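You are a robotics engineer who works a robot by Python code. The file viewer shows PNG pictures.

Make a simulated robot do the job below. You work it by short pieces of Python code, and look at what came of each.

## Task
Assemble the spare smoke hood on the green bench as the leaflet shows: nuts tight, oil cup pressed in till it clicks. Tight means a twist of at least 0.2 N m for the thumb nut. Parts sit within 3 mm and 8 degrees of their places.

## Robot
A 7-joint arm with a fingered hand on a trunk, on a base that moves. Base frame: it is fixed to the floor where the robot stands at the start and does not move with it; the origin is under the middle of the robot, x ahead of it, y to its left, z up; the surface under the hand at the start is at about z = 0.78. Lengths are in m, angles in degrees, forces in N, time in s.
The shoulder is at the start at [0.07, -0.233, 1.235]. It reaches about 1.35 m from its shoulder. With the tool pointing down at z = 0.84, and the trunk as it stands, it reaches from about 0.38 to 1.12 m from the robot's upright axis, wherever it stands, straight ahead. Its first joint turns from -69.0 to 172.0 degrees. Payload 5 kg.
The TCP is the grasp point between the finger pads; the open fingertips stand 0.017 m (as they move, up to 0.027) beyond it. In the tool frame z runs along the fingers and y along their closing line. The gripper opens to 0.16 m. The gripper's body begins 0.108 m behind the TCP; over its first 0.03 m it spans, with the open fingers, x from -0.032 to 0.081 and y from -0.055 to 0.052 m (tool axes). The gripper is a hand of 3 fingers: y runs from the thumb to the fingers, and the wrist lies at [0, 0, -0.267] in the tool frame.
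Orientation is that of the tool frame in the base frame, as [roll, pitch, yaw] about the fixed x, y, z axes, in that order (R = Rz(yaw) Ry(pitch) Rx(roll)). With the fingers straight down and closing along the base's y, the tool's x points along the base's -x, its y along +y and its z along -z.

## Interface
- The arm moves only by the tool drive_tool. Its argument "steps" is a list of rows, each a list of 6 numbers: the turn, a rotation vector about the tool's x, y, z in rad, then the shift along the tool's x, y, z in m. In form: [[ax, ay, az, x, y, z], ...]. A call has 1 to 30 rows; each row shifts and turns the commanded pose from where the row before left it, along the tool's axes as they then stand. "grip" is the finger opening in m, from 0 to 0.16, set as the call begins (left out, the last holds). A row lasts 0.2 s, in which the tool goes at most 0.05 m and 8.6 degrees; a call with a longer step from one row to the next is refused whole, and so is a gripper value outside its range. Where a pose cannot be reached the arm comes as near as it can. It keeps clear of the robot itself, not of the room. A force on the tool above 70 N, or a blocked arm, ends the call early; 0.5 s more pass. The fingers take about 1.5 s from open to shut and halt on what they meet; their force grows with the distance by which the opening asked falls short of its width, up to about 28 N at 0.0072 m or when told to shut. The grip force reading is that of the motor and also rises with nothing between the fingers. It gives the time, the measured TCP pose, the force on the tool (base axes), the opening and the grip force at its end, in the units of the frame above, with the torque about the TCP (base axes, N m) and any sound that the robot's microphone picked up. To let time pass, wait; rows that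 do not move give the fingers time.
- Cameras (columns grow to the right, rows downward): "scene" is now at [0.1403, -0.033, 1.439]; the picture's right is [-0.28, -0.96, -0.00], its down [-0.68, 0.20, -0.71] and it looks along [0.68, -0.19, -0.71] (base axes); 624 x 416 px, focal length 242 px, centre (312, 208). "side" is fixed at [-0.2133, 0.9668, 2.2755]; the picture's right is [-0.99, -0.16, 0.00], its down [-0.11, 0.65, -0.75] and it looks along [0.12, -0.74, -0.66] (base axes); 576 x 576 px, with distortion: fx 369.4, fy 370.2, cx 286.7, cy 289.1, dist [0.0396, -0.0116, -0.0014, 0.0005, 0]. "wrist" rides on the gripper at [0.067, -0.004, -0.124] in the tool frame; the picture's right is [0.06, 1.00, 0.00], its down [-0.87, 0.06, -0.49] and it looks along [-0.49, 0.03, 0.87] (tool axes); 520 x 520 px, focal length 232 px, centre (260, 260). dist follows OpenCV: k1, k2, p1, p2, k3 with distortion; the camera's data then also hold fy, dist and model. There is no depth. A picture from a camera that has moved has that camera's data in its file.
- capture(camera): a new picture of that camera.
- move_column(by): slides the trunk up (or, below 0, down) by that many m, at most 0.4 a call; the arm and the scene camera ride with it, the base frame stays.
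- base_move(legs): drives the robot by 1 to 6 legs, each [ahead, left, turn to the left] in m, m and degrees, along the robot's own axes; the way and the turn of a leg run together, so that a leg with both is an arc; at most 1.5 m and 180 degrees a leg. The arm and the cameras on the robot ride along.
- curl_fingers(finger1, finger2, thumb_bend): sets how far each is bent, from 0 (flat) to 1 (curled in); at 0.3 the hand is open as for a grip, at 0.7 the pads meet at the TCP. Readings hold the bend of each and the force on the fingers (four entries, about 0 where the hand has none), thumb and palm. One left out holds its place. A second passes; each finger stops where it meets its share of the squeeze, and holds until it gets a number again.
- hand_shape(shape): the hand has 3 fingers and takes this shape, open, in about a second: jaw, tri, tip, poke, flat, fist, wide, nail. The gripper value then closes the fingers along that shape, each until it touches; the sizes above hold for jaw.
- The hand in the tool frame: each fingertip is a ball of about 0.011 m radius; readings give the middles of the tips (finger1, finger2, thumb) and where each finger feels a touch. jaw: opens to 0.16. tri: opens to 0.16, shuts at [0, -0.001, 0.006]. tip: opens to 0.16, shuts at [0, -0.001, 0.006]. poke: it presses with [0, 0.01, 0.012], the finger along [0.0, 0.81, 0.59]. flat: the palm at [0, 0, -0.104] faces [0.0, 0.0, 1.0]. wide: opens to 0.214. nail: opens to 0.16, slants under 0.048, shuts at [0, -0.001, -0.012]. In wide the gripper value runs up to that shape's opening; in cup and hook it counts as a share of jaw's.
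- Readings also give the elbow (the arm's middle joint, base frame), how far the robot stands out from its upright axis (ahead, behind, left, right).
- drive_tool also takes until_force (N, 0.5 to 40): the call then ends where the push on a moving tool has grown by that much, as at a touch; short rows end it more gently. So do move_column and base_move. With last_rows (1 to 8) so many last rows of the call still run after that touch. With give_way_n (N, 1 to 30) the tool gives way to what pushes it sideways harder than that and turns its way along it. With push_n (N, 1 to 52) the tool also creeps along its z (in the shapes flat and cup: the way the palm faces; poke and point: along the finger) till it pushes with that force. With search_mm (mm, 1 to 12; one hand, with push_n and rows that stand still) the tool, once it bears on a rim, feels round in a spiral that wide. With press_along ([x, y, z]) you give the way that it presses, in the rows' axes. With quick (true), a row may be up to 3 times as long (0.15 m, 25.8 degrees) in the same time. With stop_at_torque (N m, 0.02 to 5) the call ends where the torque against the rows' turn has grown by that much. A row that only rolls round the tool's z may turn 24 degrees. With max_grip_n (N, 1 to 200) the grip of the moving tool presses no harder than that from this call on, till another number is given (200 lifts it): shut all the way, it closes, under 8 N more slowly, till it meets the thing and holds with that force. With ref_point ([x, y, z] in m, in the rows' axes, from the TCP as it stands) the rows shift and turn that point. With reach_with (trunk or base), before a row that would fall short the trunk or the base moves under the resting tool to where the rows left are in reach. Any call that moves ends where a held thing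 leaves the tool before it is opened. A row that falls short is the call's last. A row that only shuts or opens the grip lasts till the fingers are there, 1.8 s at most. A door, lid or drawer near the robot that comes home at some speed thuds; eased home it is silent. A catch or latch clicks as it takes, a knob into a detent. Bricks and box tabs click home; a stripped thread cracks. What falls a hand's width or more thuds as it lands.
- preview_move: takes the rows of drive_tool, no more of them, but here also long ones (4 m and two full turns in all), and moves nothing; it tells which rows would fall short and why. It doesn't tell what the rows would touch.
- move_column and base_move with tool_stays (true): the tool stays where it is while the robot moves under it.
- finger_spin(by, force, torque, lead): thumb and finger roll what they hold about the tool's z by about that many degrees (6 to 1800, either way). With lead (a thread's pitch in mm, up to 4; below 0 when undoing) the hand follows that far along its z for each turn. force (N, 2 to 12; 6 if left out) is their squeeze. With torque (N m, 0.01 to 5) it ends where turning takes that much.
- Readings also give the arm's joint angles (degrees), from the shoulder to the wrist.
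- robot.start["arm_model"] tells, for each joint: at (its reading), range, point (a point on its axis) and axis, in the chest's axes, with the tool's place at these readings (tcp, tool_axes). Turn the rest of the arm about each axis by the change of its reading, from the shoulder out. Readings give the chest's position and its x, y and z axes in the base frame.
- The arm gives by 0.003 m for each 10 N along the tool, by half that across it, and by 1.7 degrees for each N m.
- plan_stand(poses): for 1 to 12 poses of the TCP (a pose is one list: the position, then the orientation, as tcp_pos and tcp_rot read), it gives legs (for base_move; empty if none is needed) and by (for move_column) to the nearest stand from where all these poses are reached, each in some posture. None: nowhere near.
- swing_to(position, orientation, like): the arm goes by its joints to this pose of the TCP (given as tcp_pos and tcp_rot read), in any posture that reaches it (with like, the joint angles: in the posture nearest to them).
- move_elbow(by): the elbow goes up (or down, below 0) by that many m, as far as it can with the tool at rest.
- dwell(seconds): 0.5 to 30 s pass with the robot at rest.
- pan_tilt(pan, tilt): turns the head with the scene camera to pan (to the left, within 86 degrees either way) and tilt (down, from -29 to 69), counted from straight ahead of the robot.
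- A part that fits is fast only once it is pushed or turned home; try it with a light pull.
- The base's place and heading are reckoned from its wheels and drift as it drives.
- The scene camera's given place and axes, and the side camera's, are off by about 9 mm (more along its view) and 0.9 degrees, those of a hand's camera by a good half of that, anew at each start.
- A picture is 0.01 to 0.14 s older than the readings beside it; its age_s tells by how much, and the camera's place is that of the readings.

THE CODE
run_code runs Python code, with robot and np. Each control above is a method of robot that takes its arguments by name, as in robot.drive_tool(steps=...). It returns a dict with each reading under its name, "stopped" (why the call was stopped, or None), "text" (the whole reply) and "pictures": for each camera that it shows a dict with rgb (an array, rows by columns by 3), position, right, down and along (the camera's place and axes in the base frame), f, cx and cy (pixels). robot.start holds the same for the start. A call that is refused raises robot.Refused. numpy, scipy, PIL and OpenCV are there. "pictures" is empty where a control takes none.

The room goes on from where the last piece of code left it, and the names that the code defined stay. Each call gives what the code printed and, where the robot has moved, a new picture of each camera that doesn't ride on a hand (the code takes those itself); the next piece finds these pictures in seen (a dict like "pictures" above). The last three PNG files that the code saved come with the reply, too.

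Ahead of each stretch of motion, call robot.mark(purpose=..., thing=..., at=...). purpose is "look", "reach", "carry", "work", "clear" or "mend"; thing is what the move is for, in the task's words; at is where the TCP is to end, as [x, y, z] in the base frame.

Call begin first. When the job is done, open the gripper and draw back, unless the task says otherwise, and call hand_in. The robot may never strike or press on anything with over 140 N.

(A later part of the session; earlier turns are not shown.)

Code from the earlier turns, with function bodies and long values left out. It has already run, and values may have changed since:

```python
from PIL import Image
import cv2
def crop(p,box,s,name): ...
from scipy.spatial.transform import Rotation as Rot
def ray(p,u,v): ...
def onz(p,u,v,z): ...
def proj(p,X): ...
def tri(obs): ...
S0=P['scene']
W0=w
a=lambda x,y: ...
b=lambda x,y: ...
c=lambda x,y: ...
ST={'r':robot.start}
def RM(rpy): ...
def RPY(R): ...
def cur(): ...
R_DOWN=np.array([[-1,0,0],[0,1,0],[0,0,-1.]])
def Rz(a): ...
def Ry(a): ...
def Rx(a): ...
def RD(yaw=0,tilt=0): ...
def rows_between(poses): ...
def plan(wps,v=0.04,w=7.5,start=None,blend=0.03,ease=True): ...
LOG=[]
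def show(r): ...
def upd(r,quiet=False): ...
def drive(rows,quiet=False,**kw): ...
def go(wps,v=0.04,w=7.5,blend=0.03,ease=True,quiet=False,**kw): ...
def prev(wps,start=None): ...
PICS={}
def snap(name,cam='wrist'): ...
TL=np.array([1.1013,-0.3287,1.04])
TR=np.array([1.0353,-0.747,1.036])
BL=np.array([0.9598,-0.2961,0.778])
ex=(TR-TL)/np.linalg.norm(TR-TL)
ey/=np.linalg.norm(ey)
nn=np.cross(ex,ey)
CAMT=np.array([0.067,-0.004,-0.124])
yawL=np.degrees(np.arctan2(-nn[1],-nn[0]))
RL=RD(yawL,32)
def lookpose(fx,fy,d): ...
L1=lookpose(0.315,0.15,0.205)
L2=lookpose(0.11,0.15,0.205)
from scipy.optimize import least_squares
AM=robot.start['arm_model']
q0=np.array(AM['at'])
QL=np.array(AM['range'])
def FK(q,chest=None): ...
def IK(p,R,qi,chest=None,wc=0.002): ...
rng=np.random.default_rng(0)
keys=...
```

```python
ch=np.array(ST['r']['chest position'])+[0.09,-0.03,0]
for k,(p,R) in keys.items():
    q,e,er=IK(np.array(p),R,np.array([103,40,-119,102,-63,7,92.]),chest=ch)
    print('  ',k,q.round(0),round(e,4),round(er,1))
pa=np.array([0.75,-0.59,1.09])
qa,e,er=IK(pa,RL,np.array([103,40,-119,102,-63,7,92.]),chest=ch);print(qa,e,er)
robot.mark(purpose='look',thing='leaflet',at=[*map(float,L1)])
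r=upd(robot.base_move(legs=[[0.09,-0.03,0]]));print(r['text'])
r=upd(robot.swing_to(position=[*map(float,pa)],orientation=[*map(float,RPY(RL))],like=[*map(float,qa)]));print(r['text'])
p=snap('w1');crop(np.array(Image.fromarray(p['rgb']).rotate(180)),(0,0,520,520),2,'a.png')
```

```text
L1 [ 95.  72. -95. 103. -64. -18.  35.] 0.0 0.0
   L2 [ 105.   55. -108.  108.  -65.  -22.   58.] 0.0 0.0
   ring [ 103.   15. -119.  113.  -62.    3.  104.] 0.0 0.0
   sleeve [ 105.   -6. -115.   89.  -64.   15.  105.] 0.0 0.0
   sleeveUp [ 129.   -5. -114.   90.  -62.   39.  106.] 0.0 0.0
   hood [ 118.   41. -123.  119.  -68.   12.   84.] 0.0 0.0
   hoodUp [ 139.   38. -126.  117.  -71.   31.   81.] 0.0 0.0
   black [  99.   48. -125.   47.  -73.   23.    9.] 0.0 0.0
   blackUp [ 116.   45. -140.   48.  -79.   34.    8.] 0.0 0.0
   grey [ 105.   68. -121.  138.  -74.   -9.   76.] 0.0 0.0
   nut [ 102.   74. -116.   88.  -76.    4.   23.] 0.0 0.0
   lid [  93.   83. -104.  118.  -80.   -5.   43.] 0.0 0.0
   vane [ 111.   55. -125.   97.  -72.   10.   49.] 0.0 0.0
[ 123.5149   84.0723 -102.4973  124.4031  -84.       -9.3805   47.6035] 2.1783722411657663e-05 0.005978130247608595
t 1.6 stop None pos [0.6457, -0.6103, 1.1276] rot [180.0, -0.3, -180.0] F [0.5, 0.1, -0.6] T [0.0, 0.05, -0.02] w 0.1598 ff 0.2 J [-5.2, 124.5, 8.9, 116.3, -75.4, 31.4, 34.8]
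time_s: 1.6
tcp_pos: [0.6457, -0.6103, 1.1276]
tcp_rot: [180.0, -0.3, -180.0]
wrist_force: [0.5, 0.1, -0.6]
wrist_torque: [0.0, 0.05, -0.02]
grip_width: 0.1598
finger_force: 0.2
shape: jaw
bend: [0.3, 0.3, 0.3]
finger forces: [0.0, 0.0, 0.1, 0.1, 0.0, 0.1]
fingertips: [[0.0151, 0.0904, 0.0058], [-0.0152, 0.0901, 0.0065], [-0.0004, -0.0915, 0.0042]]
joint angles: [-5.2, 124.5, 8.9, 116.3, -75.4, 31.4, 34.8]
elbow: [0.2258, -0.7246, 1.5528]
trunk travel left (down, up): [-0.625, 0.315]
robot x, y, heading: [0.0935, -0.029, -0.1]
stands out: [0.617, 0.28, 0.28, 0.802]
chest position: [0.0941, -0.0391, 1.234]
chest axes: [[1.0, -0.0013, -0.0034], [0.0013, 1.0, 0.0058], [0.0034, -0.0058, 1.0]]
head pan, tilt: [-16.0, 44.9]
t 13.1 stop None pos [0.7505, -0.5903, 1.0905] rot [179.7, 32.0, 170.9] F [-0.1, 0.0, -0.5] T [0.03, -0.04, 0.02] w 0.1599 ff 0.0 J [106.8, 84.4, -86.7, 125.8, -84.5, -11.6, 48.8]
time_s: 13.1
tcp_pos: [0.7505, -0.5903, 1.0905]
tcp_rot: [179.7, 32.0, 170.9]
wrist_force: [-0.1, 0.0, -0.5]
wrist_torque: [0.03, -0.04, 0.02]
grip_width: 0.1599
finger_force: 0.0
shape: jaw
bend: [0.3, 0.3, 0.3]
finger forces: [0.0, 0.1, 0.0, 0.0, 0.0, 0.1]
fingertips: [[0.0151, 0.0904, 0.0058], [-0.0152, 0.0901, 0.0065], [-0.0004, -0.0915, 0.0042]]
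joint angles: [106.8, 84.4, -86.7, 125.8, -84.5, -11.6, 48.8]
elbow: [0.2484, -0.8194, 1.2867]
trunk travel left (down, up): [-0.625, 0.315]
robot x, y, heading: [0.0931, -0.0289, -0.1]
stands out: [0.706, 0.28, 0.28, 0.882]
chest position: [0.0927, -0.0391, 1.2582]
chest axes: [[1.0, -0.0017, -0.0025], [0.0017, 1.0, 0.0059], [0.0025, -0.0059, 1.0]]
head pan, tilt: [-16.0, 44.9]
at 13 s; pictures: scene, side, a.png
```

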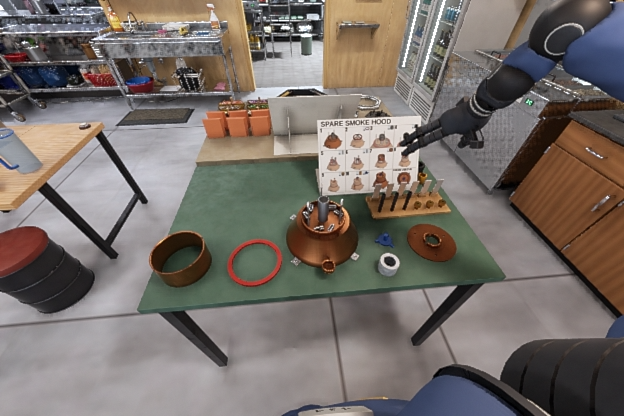

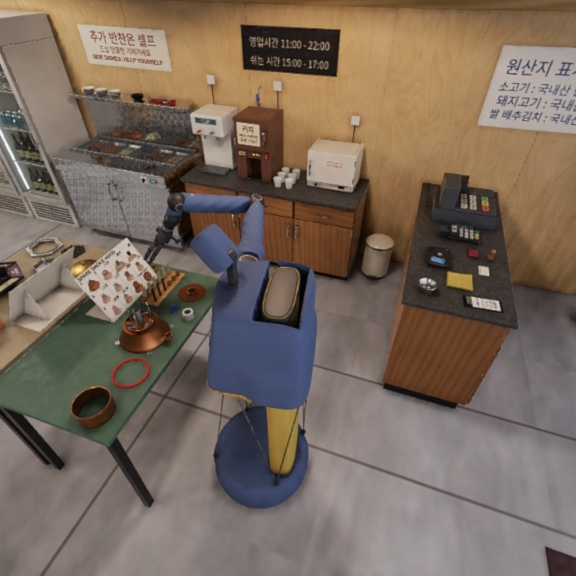

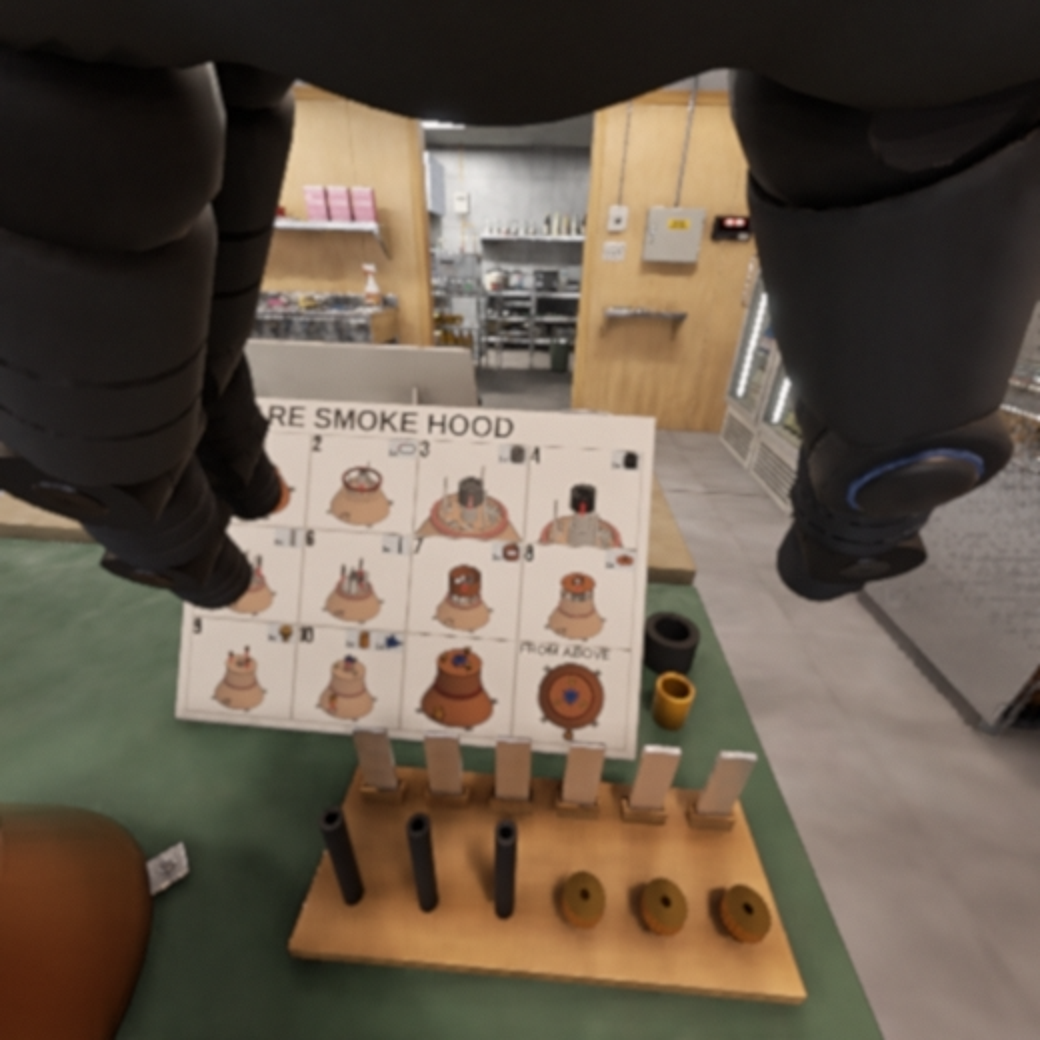

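```python
PICS['s1']=dict(seen['scene']);PICS['s0']=S0
g=lambda x,y:(PICS['w1'],520-x/2,520-y/2)
print(tri([g(656,417),b(318,895)]),tri([g(176,718),b(704,657)]),onz(*g(176,718),0.78),onz(*g(637,758),0.78))
print(tri([g(738,755),b(337,606)]),tri([g(371,731),b(571,643)]))
L1=lookpose(0.315,0.16,0.21);L2=lookpose(0.11,0.16,0.21);print(L1,L2)
robot.mark(purpose='look',thing='leaflet',at=[*map(float,L1)])
r=go([(L1,RL)])
print(r['text'])
p=snap('w2');crop(np.array(Image.fromarray(p['rgb']).rotate(180)),(60,50,440,520),3,'a.png')
```

```text
(array([ 0.9966, -0.731 ,  1.0544]), [0.0004, 0.0004]) (array([ 0.9513, -0.2969,  0.7845]), [0.0011, 0.0011]) [ 0.954  -0.2947  0.78  ] [ 0.878  -0.7171  0.78  ]
(array([ 0.8099, -0.7491,  0.8794]), [0.0004, 0.0004]) (array([ 0.8531, -0.5017,  0.8727]), [0.0, 0.0])
[ 0.927  -0.6074  0.947 ] [ 0.9589 -0.4049  0.9489]
t 15.3 stop None pos [0.9277, -0.6061, 0.9465] rot [-179.7, 32.2, 171.7] F [0.0, 0.0, 1.2] T [0.02, -0.01, -0.01] w 0.1599 ff 0.1 J [91.6, 72.2, -91.5, 103.7, -64.3, -20.0, 35.2]
    joints allow a turn about the tool's z of : [140.0, -210.0]
time_s: 15.3
tcp_pos: [0.9277, -0.6061, 0.9465]
tcp_rot: [-179.7, 32.2, 171.7]
wrist_force: [0.0, 0.0, 1.2]
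wrist_torque: [0.02, -0.01, -0.01]
grip_width: 0.1599
finger_force: 0.1
shape: jaw
bend: [0.3, 0.3, 0.3]
finger forces: [0.0, 0.1, 0.1, 0.0, 0.0, 0.0]
fingertips: [[0.0151, 0.0904, 0.0058], [-0.0152, 0.0901, 0.0065], [-0.0004, -0.0915, 0.0042]]
joint angles: [91.6, 72.2, -91.5, 103.7, -64.3, -20.0, 35.2]
elbow: [0.3682, -0.7861, 1.2639]
joints allow a turn about the tool's z of: [140.0, -210.0]
trunk travel left (down, up): [-0.649, 0.291]
robot x, y, heading: [0.0931, -0.0289, -0.1]
stands out: [0.882, 0.28, 0.28, 0.847]
chest position: [0.0941, -0.0381, 1.2585]
chest axes: [[1.0, -0.0016, -0.0033], [0.0016, 1.0, 0.0059], [0.0033, -0.0059, 1.0]]
head pan, tilt: [-16.0, 44.9]
at 15 s; pictures: scene, side, a.png
```

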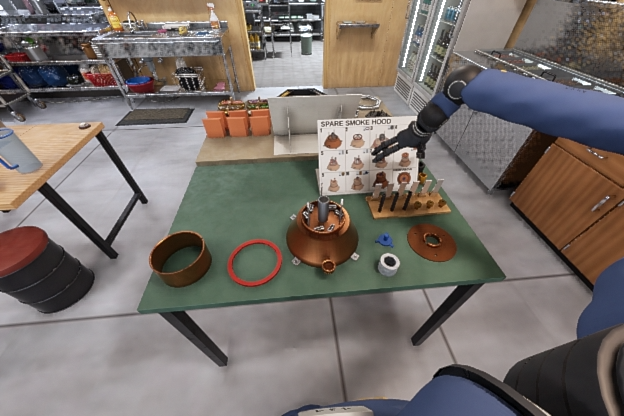

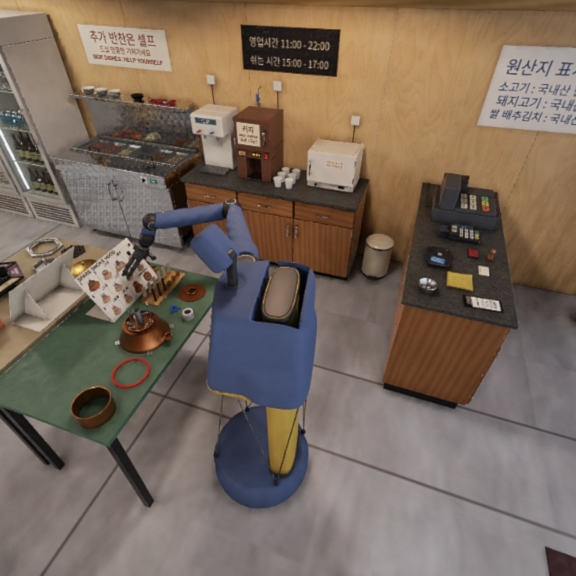

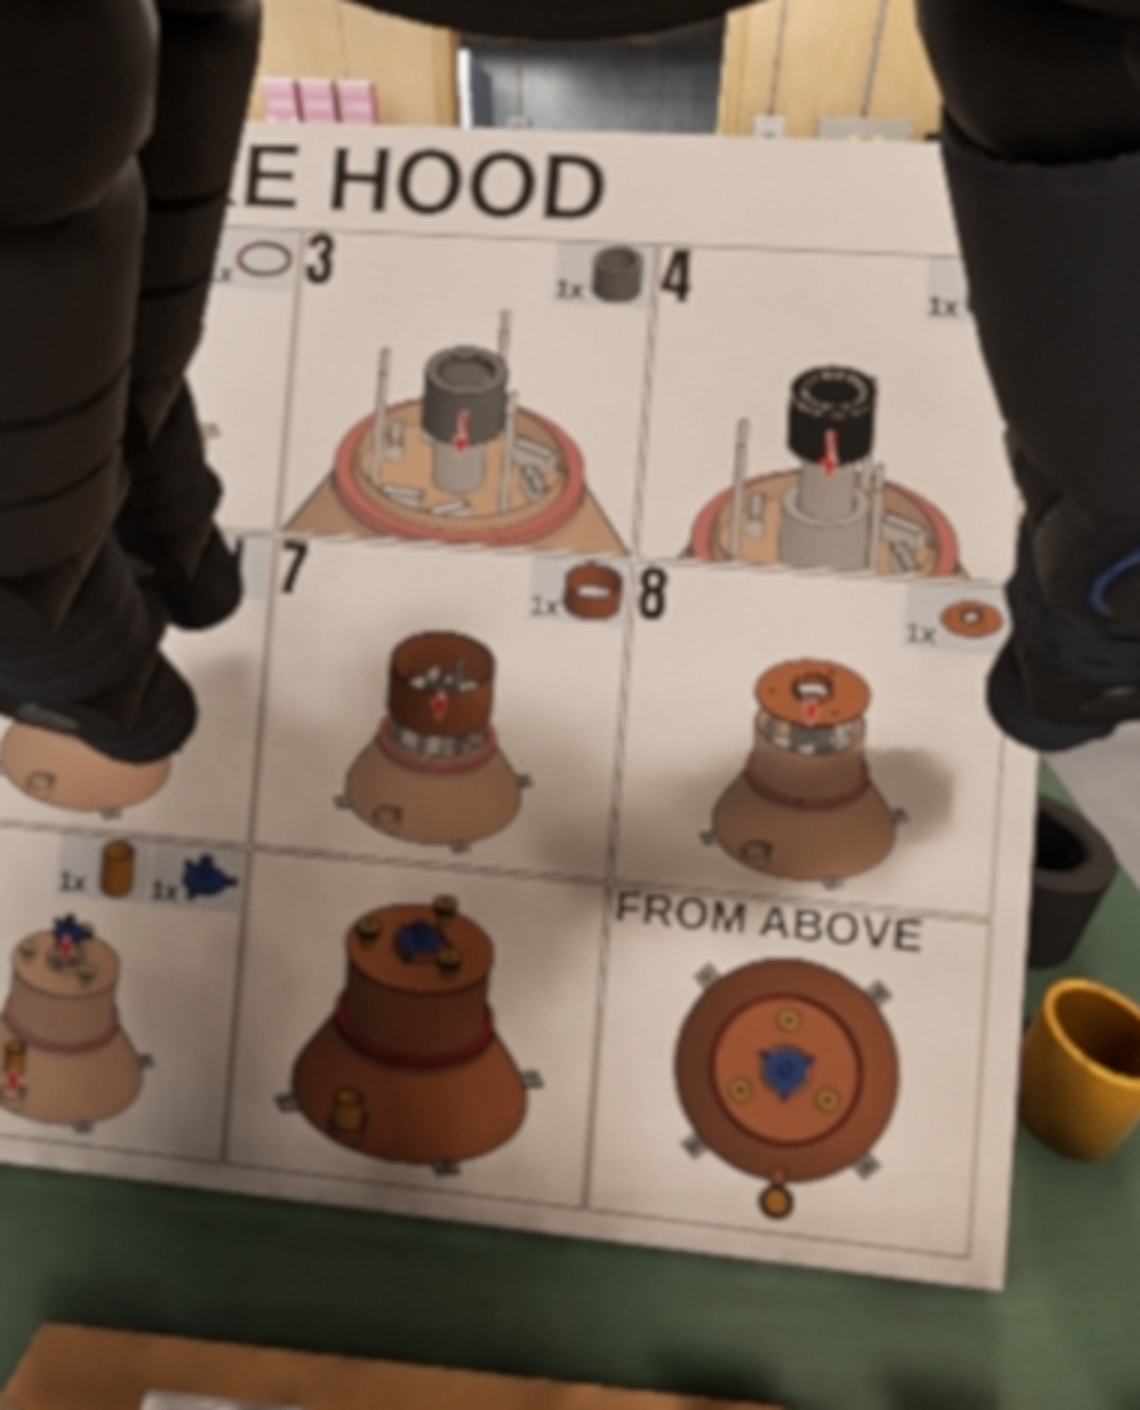

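```python
TR2=np.array([0.9966,-0.731,1.0544]);BL2=np.array([0.954,-0.2947,0.78]);BR2=np.array([0.878,-0.7171,0.78])
ex=(BR2-BL2)/np.linalg.norm(BR2-BL2); ey=TR2-BR2; ey-=ex*(ey@ex); ey/=np.linalg.norm(ey); nn=np.cross(ex,ey); BL=BL2;print(nn)
pc,Rc=cur()
print([(pc+Rc@t-BL)@nn-0.011 for t in np.array(ST['r']['fingertips'])], (PICS['w2']['position']-BL)@nn)
L2=lookpose(0.115,0.135,0.19);print(L2,[(L2+RL@t-BL)@nn-0.011 for t in np.array(ST['r']['fingertips'])])
robot.mark(purpose='look',thing='leaflet',at=[*map(float,L2)])
r=go([(L2,RL)])
p=snap('w3');crop(np.array(Image.fromarray(p['rgb']).rotate(180)),(60,50,440,520),3,'a.png')
crop(np.array(Image.fromarray(PICS['w2']['rgb']).rotate(180)),(60,320,400,480),4,'b.png')
```

```text
[-0.9027  0.1624  0.3984]
[np.float64(0.034572769480682955), np.float64(0.016915377506649416), np.float64(0.022416456339174575)] 0.17924790463580786
[ 0.9368 -0.4011  0.9099] [np.float64(0.044996510960794725), np.float64(0.027249261137189684), np.float64(0.033072387681653215)]
t 17.2 stop None pos [0.9355, -0.3999, 0.909] rot [-179.9, 31.7, 171.7] F [0.1, -0.1, -0.6] T [-0.03, 0.0, 0.01] w 0.1599 ff 0.0 J [89.5, 56.9, -92.4, 110.7, -71.4, -29.3, 57.7]
    joints allow a turn about the tool's z of : [110.0, -230.0]
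at 17 s; pictures: scene, side, a.png, b.png
```

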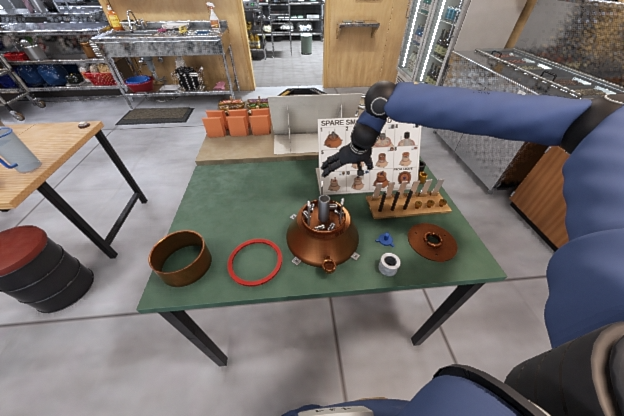

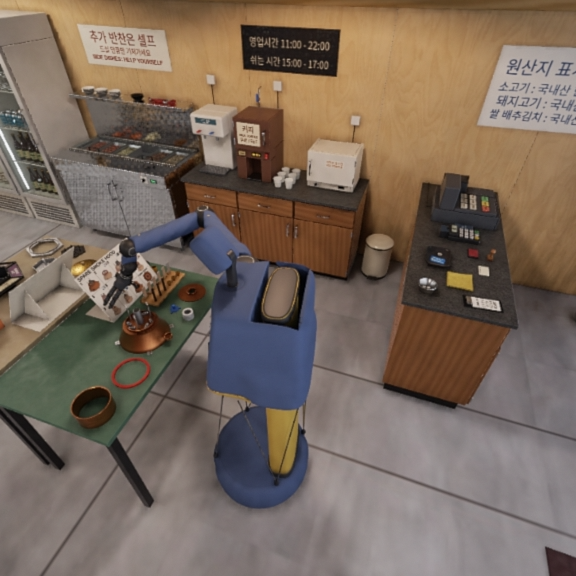

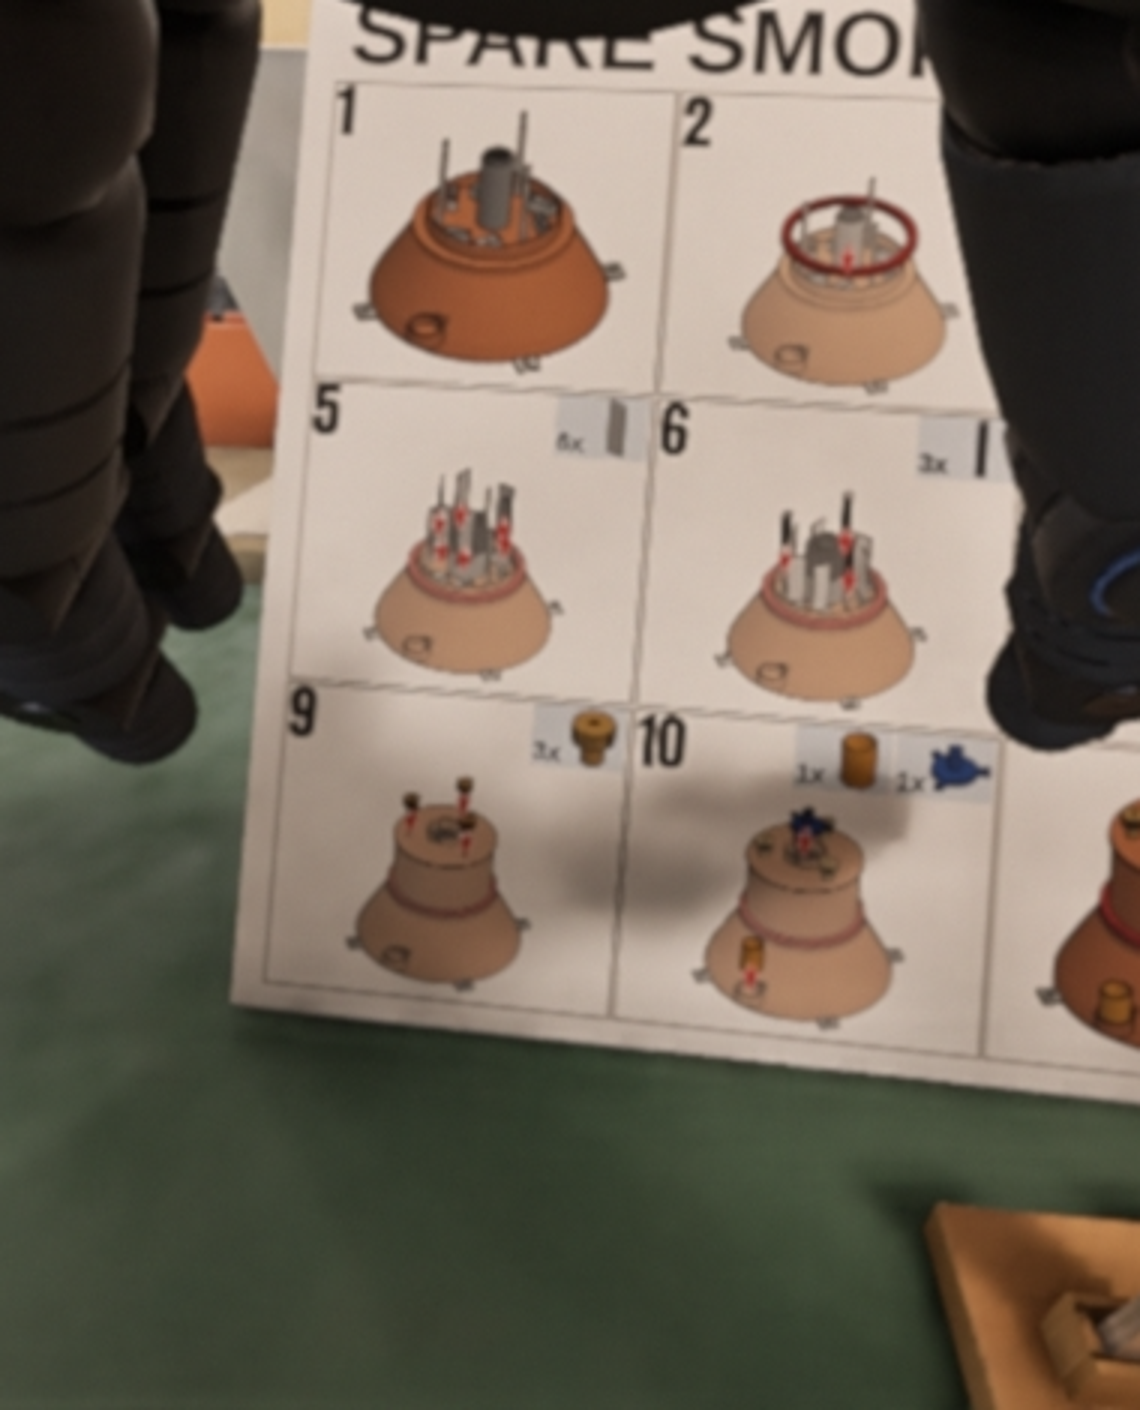

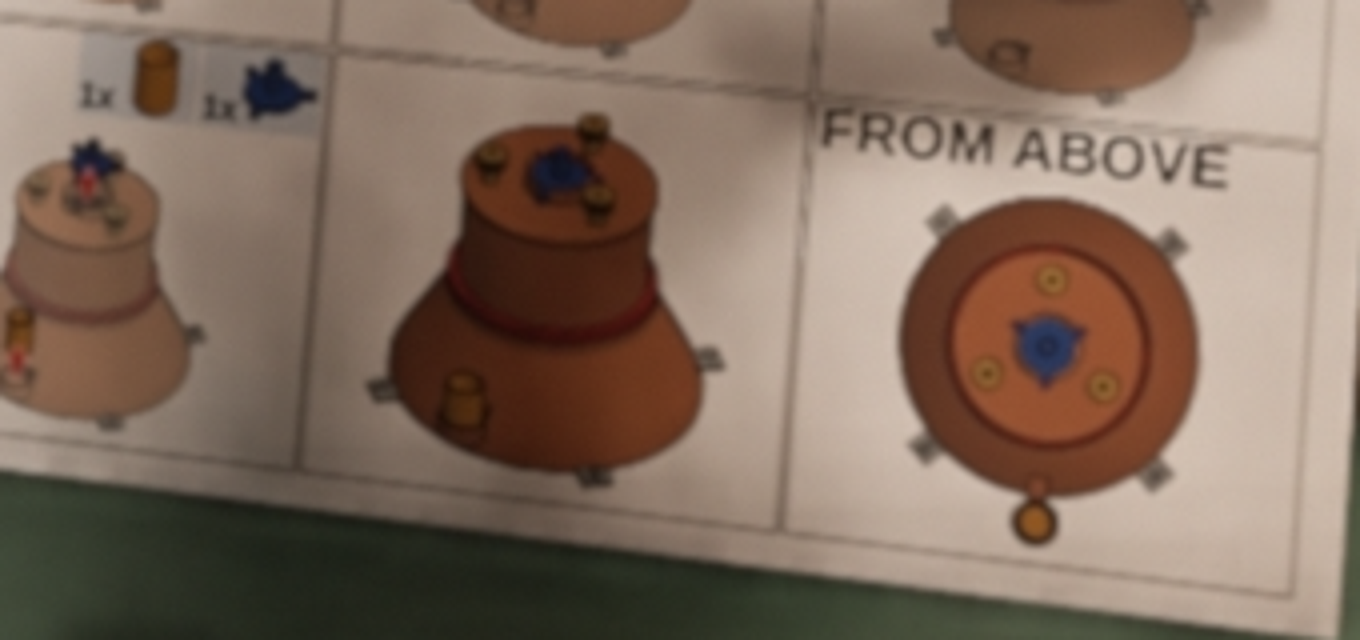

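```python
PICS['s2']=dict(seen['scene']);PICS['d2']=dict(seen['side'])
crop(PICS['s1'],(280,175,370,280),10,'a.png')
crop(PICS['d2'],(110,290,185,360),14,'b.png')
```

```text
at 17 s; pictures: a.png, b.png
```

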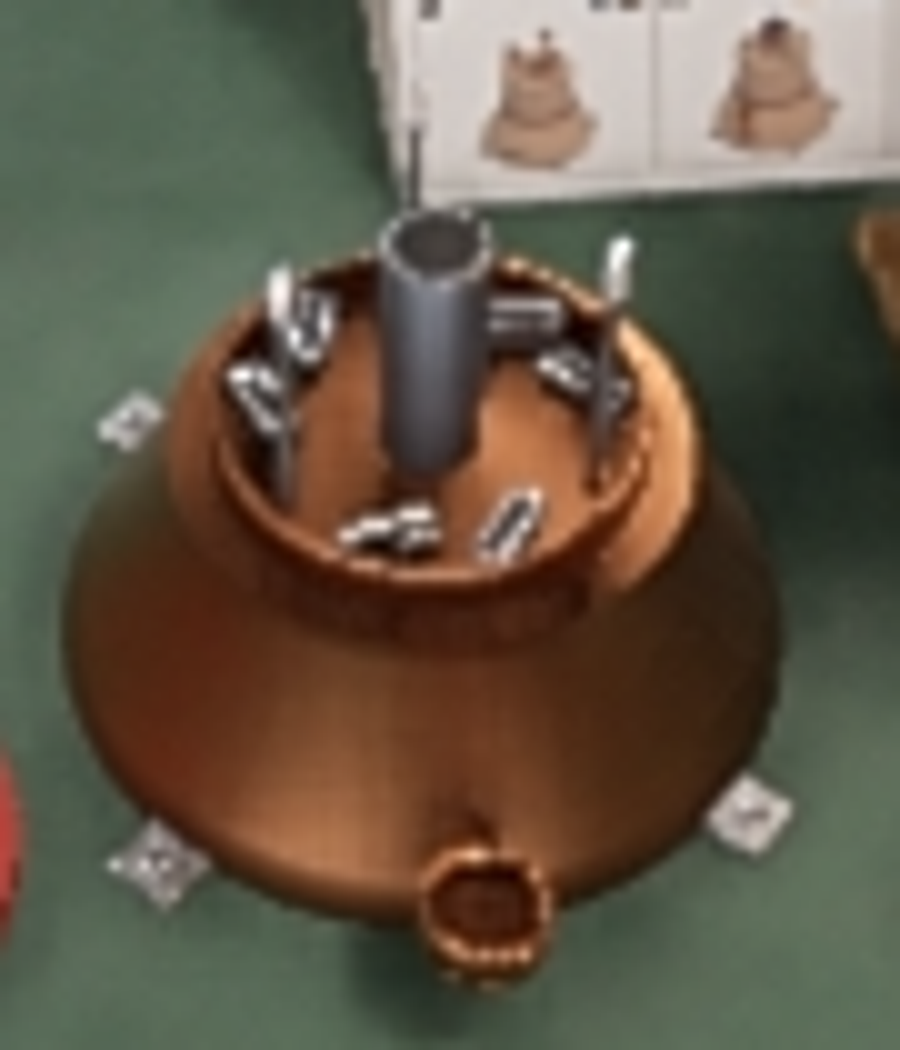

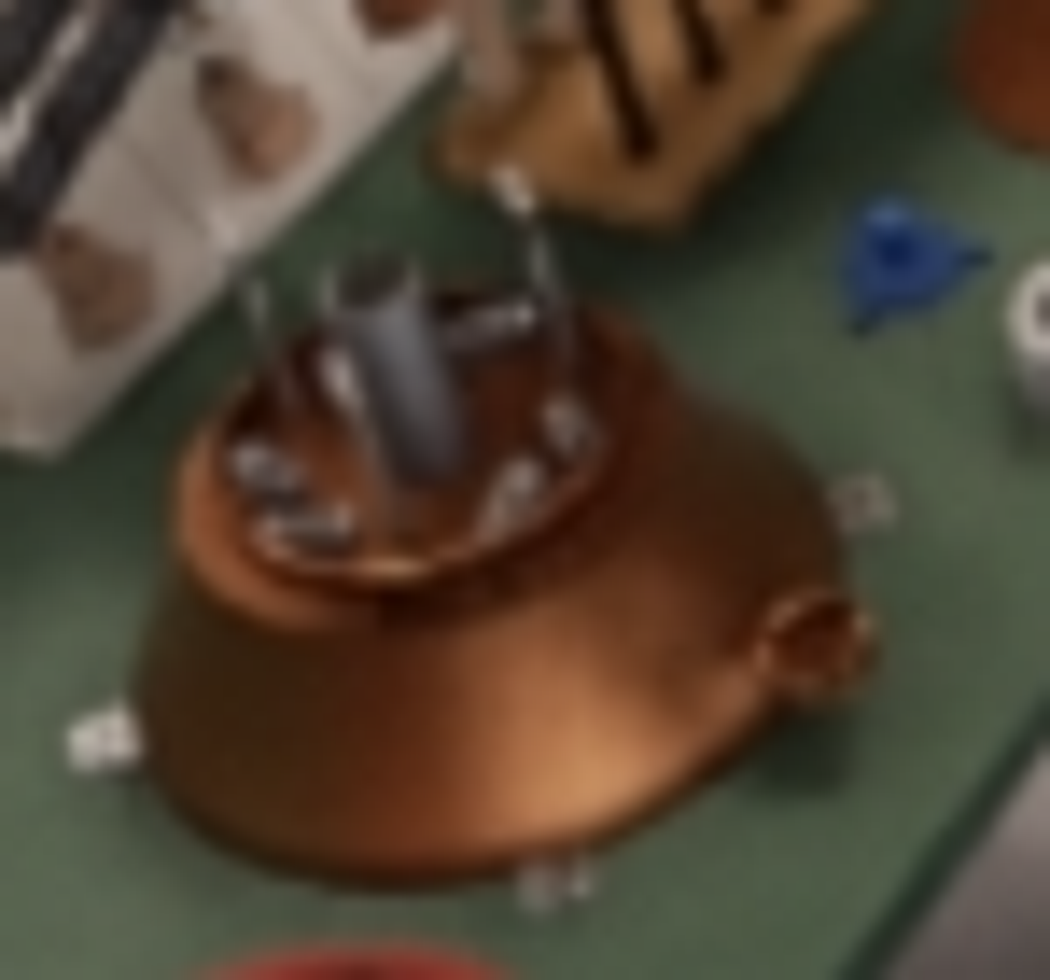

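```python
s=lambda x,y:(PICS['s1'],280+x/10,175+y/10); d=lambda x,y:(PICS['d2'],110+x/14,290+y/14)
for o in ([s(622,238),d(505,175)],[s(278,268),d(330,350)],[s(413,92),d(248,280)],[s(436,242),d(370,280)]): print(tri(o))
A=np.array([0.80,-0.29,1.025])
robot.mark(purpose='reach',thing='gasket',at=[0.72,0.0,0.79])
r=go([([0.895,-0.375,1.0],RD(-9,18)),(A,RD(-9))])
p=snap('h1');crop(p,(0,0,520,520),2,'a.png');crop(p,(160,60,400,300),4,'b.png')
```

```text
(array([ 0.7348, -0.3059,  0.9498]), [0.001, 0.001])
(array([ 0.7449, -0.1983,  0.9603]), [0.0036, 0.0036])
(array([ 0.8256, -0.2649,  0.9331]), [0.0092, 0.0092])
(array([ 0.7654, -0.2558,  0.9367]), [0.0031, 0.0031])
t 19.2 stop None pos [0.8017, -0.2912, 1.0251] rot [179.8, -0.1, 170.6] F [0.1, 0.3, 0.1] T [-0.02, 0.0, 0.02] w 0.1599 ff 0.2 J [124.7, 41.9, -121.3, 112.6, -74.1, 20.2, 75.8]
    joints allow a turn about the tool's z of : [90.0, -250.0]
at 19 s; pictures: scene, side, a.png, b.png
```

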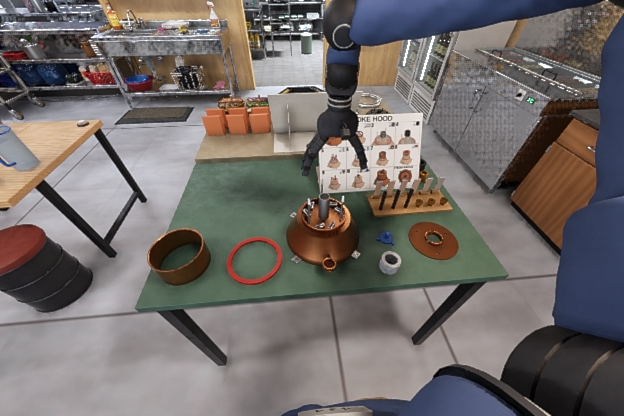

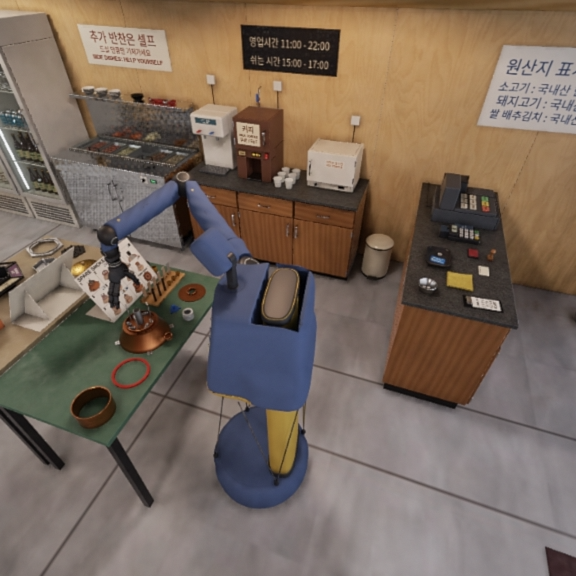

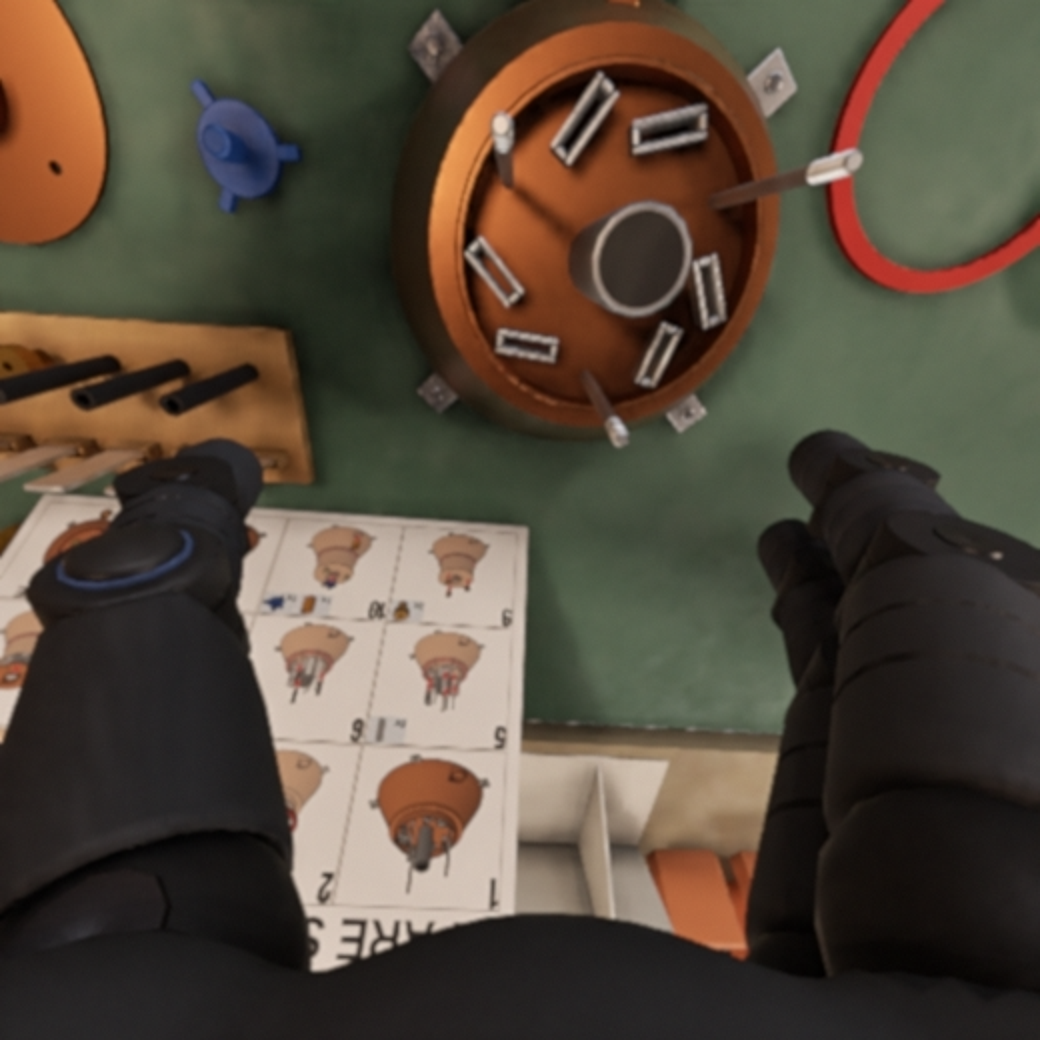

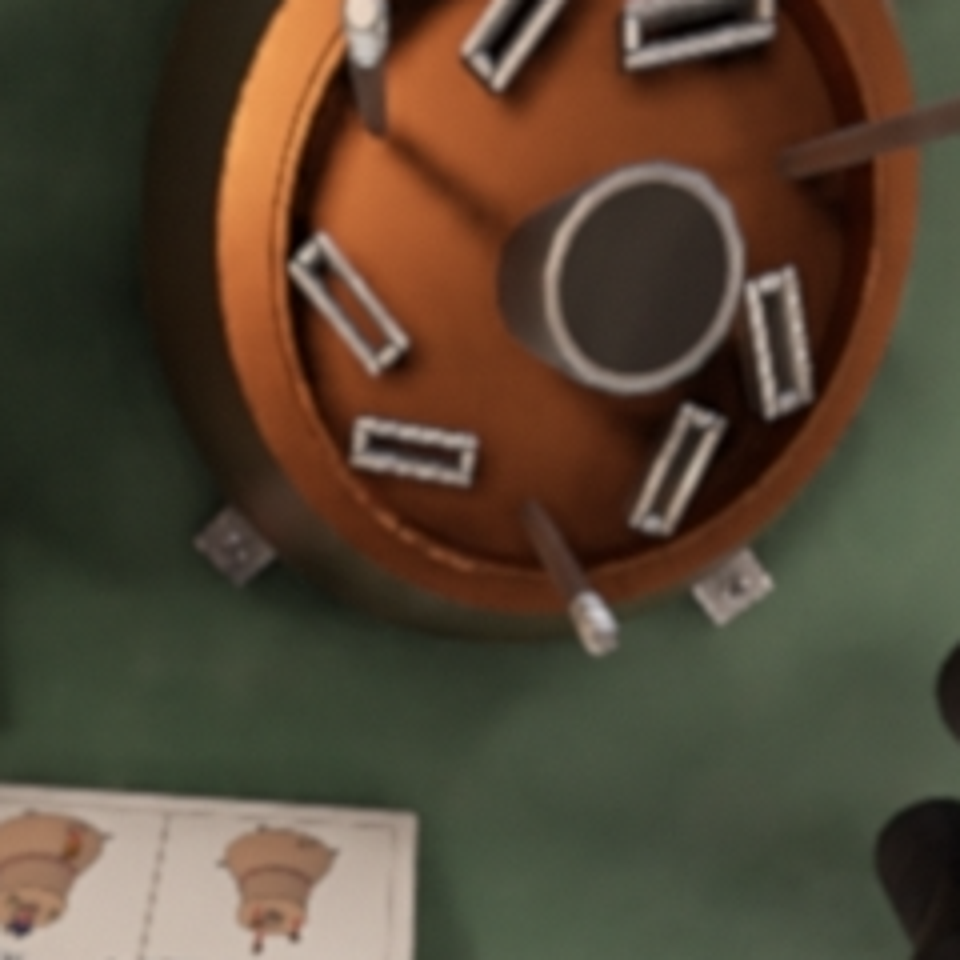

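```python
PICS['s3']=dict(seen['scene'])
r=go([([0.765,-0.19,1.015],RD(-9))])
p=snap('h2');crop(p,(0,0,520,520),2,'a.png')
r=go([([0.735,-0.06,0.985],RD(-9)),([0.725,-0.01,0.93],RD(-9))])
p=snap('g1');crop(p,(0,0,520,520),2,'b.png')
```

```text
t 20.6 stop None pos [0.7641, -0.1887, 1.0157] rot [-179.9, 0.1, 171.1] F [0.5, -0.1, -0.7] T [-0.04, 0.01, 0.02] w 0.1599 ff 0.1 J [122.6, 35.0, -116.1, 117.6, -72.5, 20.0, 88.4]
    joints allow a turn about the tool's z of : [80.0, -260.0]
t 22.4 stop None pos [0.7243, -0.0112, 0.928] rot [-179.9, 0.0, 171.1] F [0.0, 0.5, 0.5] T [0.0, 0.02, -0.01] w 0.1592 ff 0.1 J [113.7, 18.0, -112.7, 116.2, -67.1, 13.5, 105.2]
    joints allow a turn about the tool's z of : [70.0, -280.0]
at 22 s; pictures: scene, side, a.png, b.png
```

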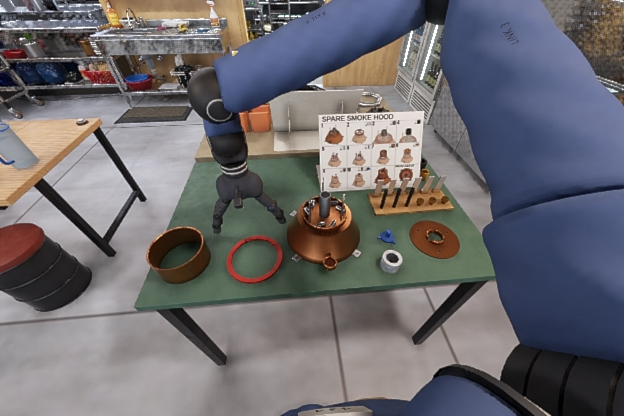

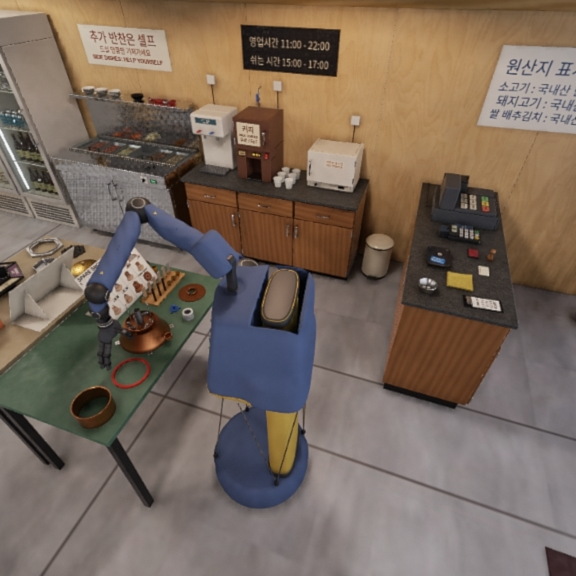

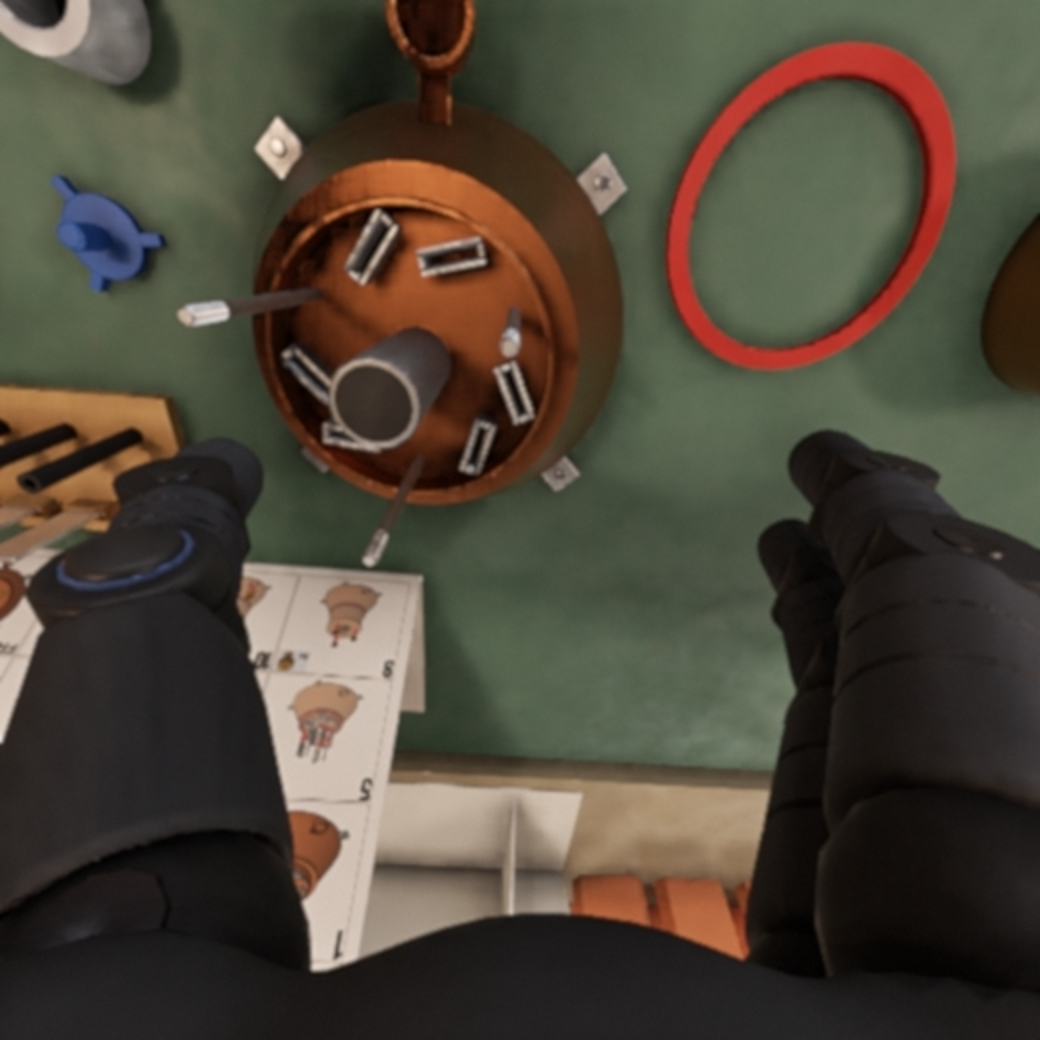

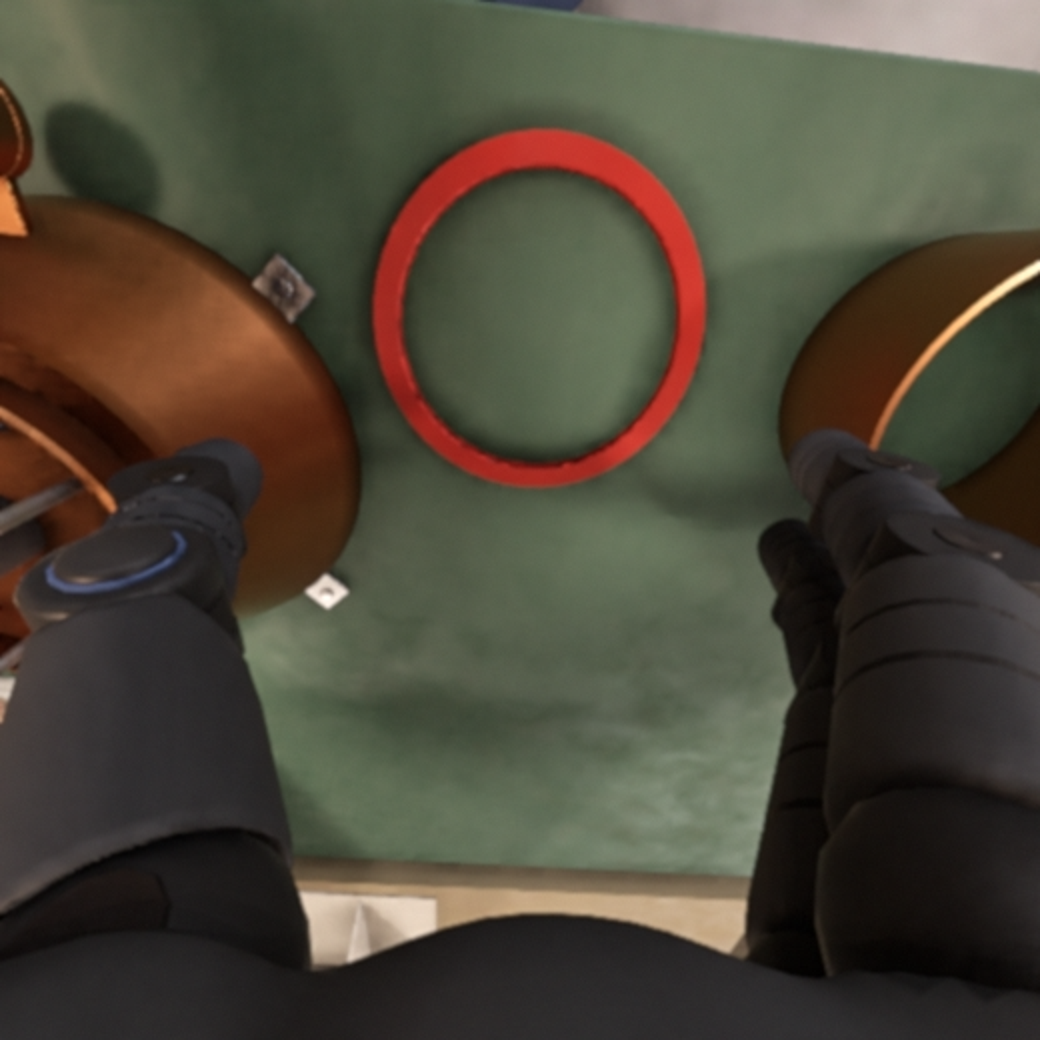

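```python
PICS['s4']=dict(seen['scene'])
def camR(p): return np.array([p['right'],p['down'],p['along']]).T
for k,p in PICS.items():
    if p.get('cam')=='wrist':
        t,R=p['tcp']; print(k,R.T@(p['position']-t),RPY(R.T@camR(p)),p['age_s'])
for i in range(3):
    q=robot.capture(camera='wrist')['pictures']['wrist']; print(q['position'],q['along'],np.abs(q['rgb'].astype(int)-PICS['g1']['rgb']).mean())
def grid(p,box,s,name,pts=None,step=10,lines=None):
    im=Image.fromarray(p['rgb']).crop(box); im=im.resize((int(im.width*s),int(im.height*s)),Image.BICUBIC)
    A=np.array(im).copy()
    f=lambda u,v:(int(round((u-box[0])*s*16)),int(round((v-box[1])*s*16)))
    if pts is not None:
        for u,v in np.atleast_2d(pts):
            if abs(u)<2000 and abs(v)<2000: cv2.circle(A,f(u,v),2*16,(0,255,255),-1,cv2.LINE_AA,4)
    if lines is not None:
        for L in lines:
            for (u0,v0),(u1,v1) in zip(L[:-1],L[1:]): cv2.line(A,f(u0,v0),f(u1,v1),(0,255,0),1,cv2.LINE_AA,4)
    if name: Image.fromarray(A).save(name)
    return A
grid(PICS['h1'],(190,0,440,230),5,'a.png');grid(PICS['h2'],(80,50,330,290),5,'b.png')
```

```text
w0 [ 0.066  -0.0023 -0.1238] [-29.5376   0.0472  86.4352] 0.037
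w1 [ 0.0662 -0.0038 -0.1251] [-29.4575  -0.0049  86.4236] 0.041
w2 [ 0.0662 -0.0027 -0.1242] [-29.4321   0.1222  86.4402] 0.034
w3 [ 0.0652 -0.0038 -0.1251] [-29.3862  -0.1667  86.5926] 0.035
h1 [ 0.0665 -0.0037 -0.1263] [-29.6138  -0.0639  86.437 ] 0.043
h2 [ 0.0668 -0.0039 -0.1261] [-29.5346   0.1121  86.4022] 0.016
g1 [ 0.0657 -0.0042 -0.1275] [-29.4571  -0.0815  86.5238] 0.023
[ 0.6588 -0.005   1.0555] [ 0.4892 -0.0492 -0.8708] 7.116831854043393
[ 0.6588 -0.005   1.0555] [ 0.4892 -0.0492 -0.8708] 4.066368343195267
[ 0.6588 -0.005   1.0555] [ 0.4892 -0.0492 -0.8708] 7.144575936883629
at 22 s; pictures: a.png, b.png
```

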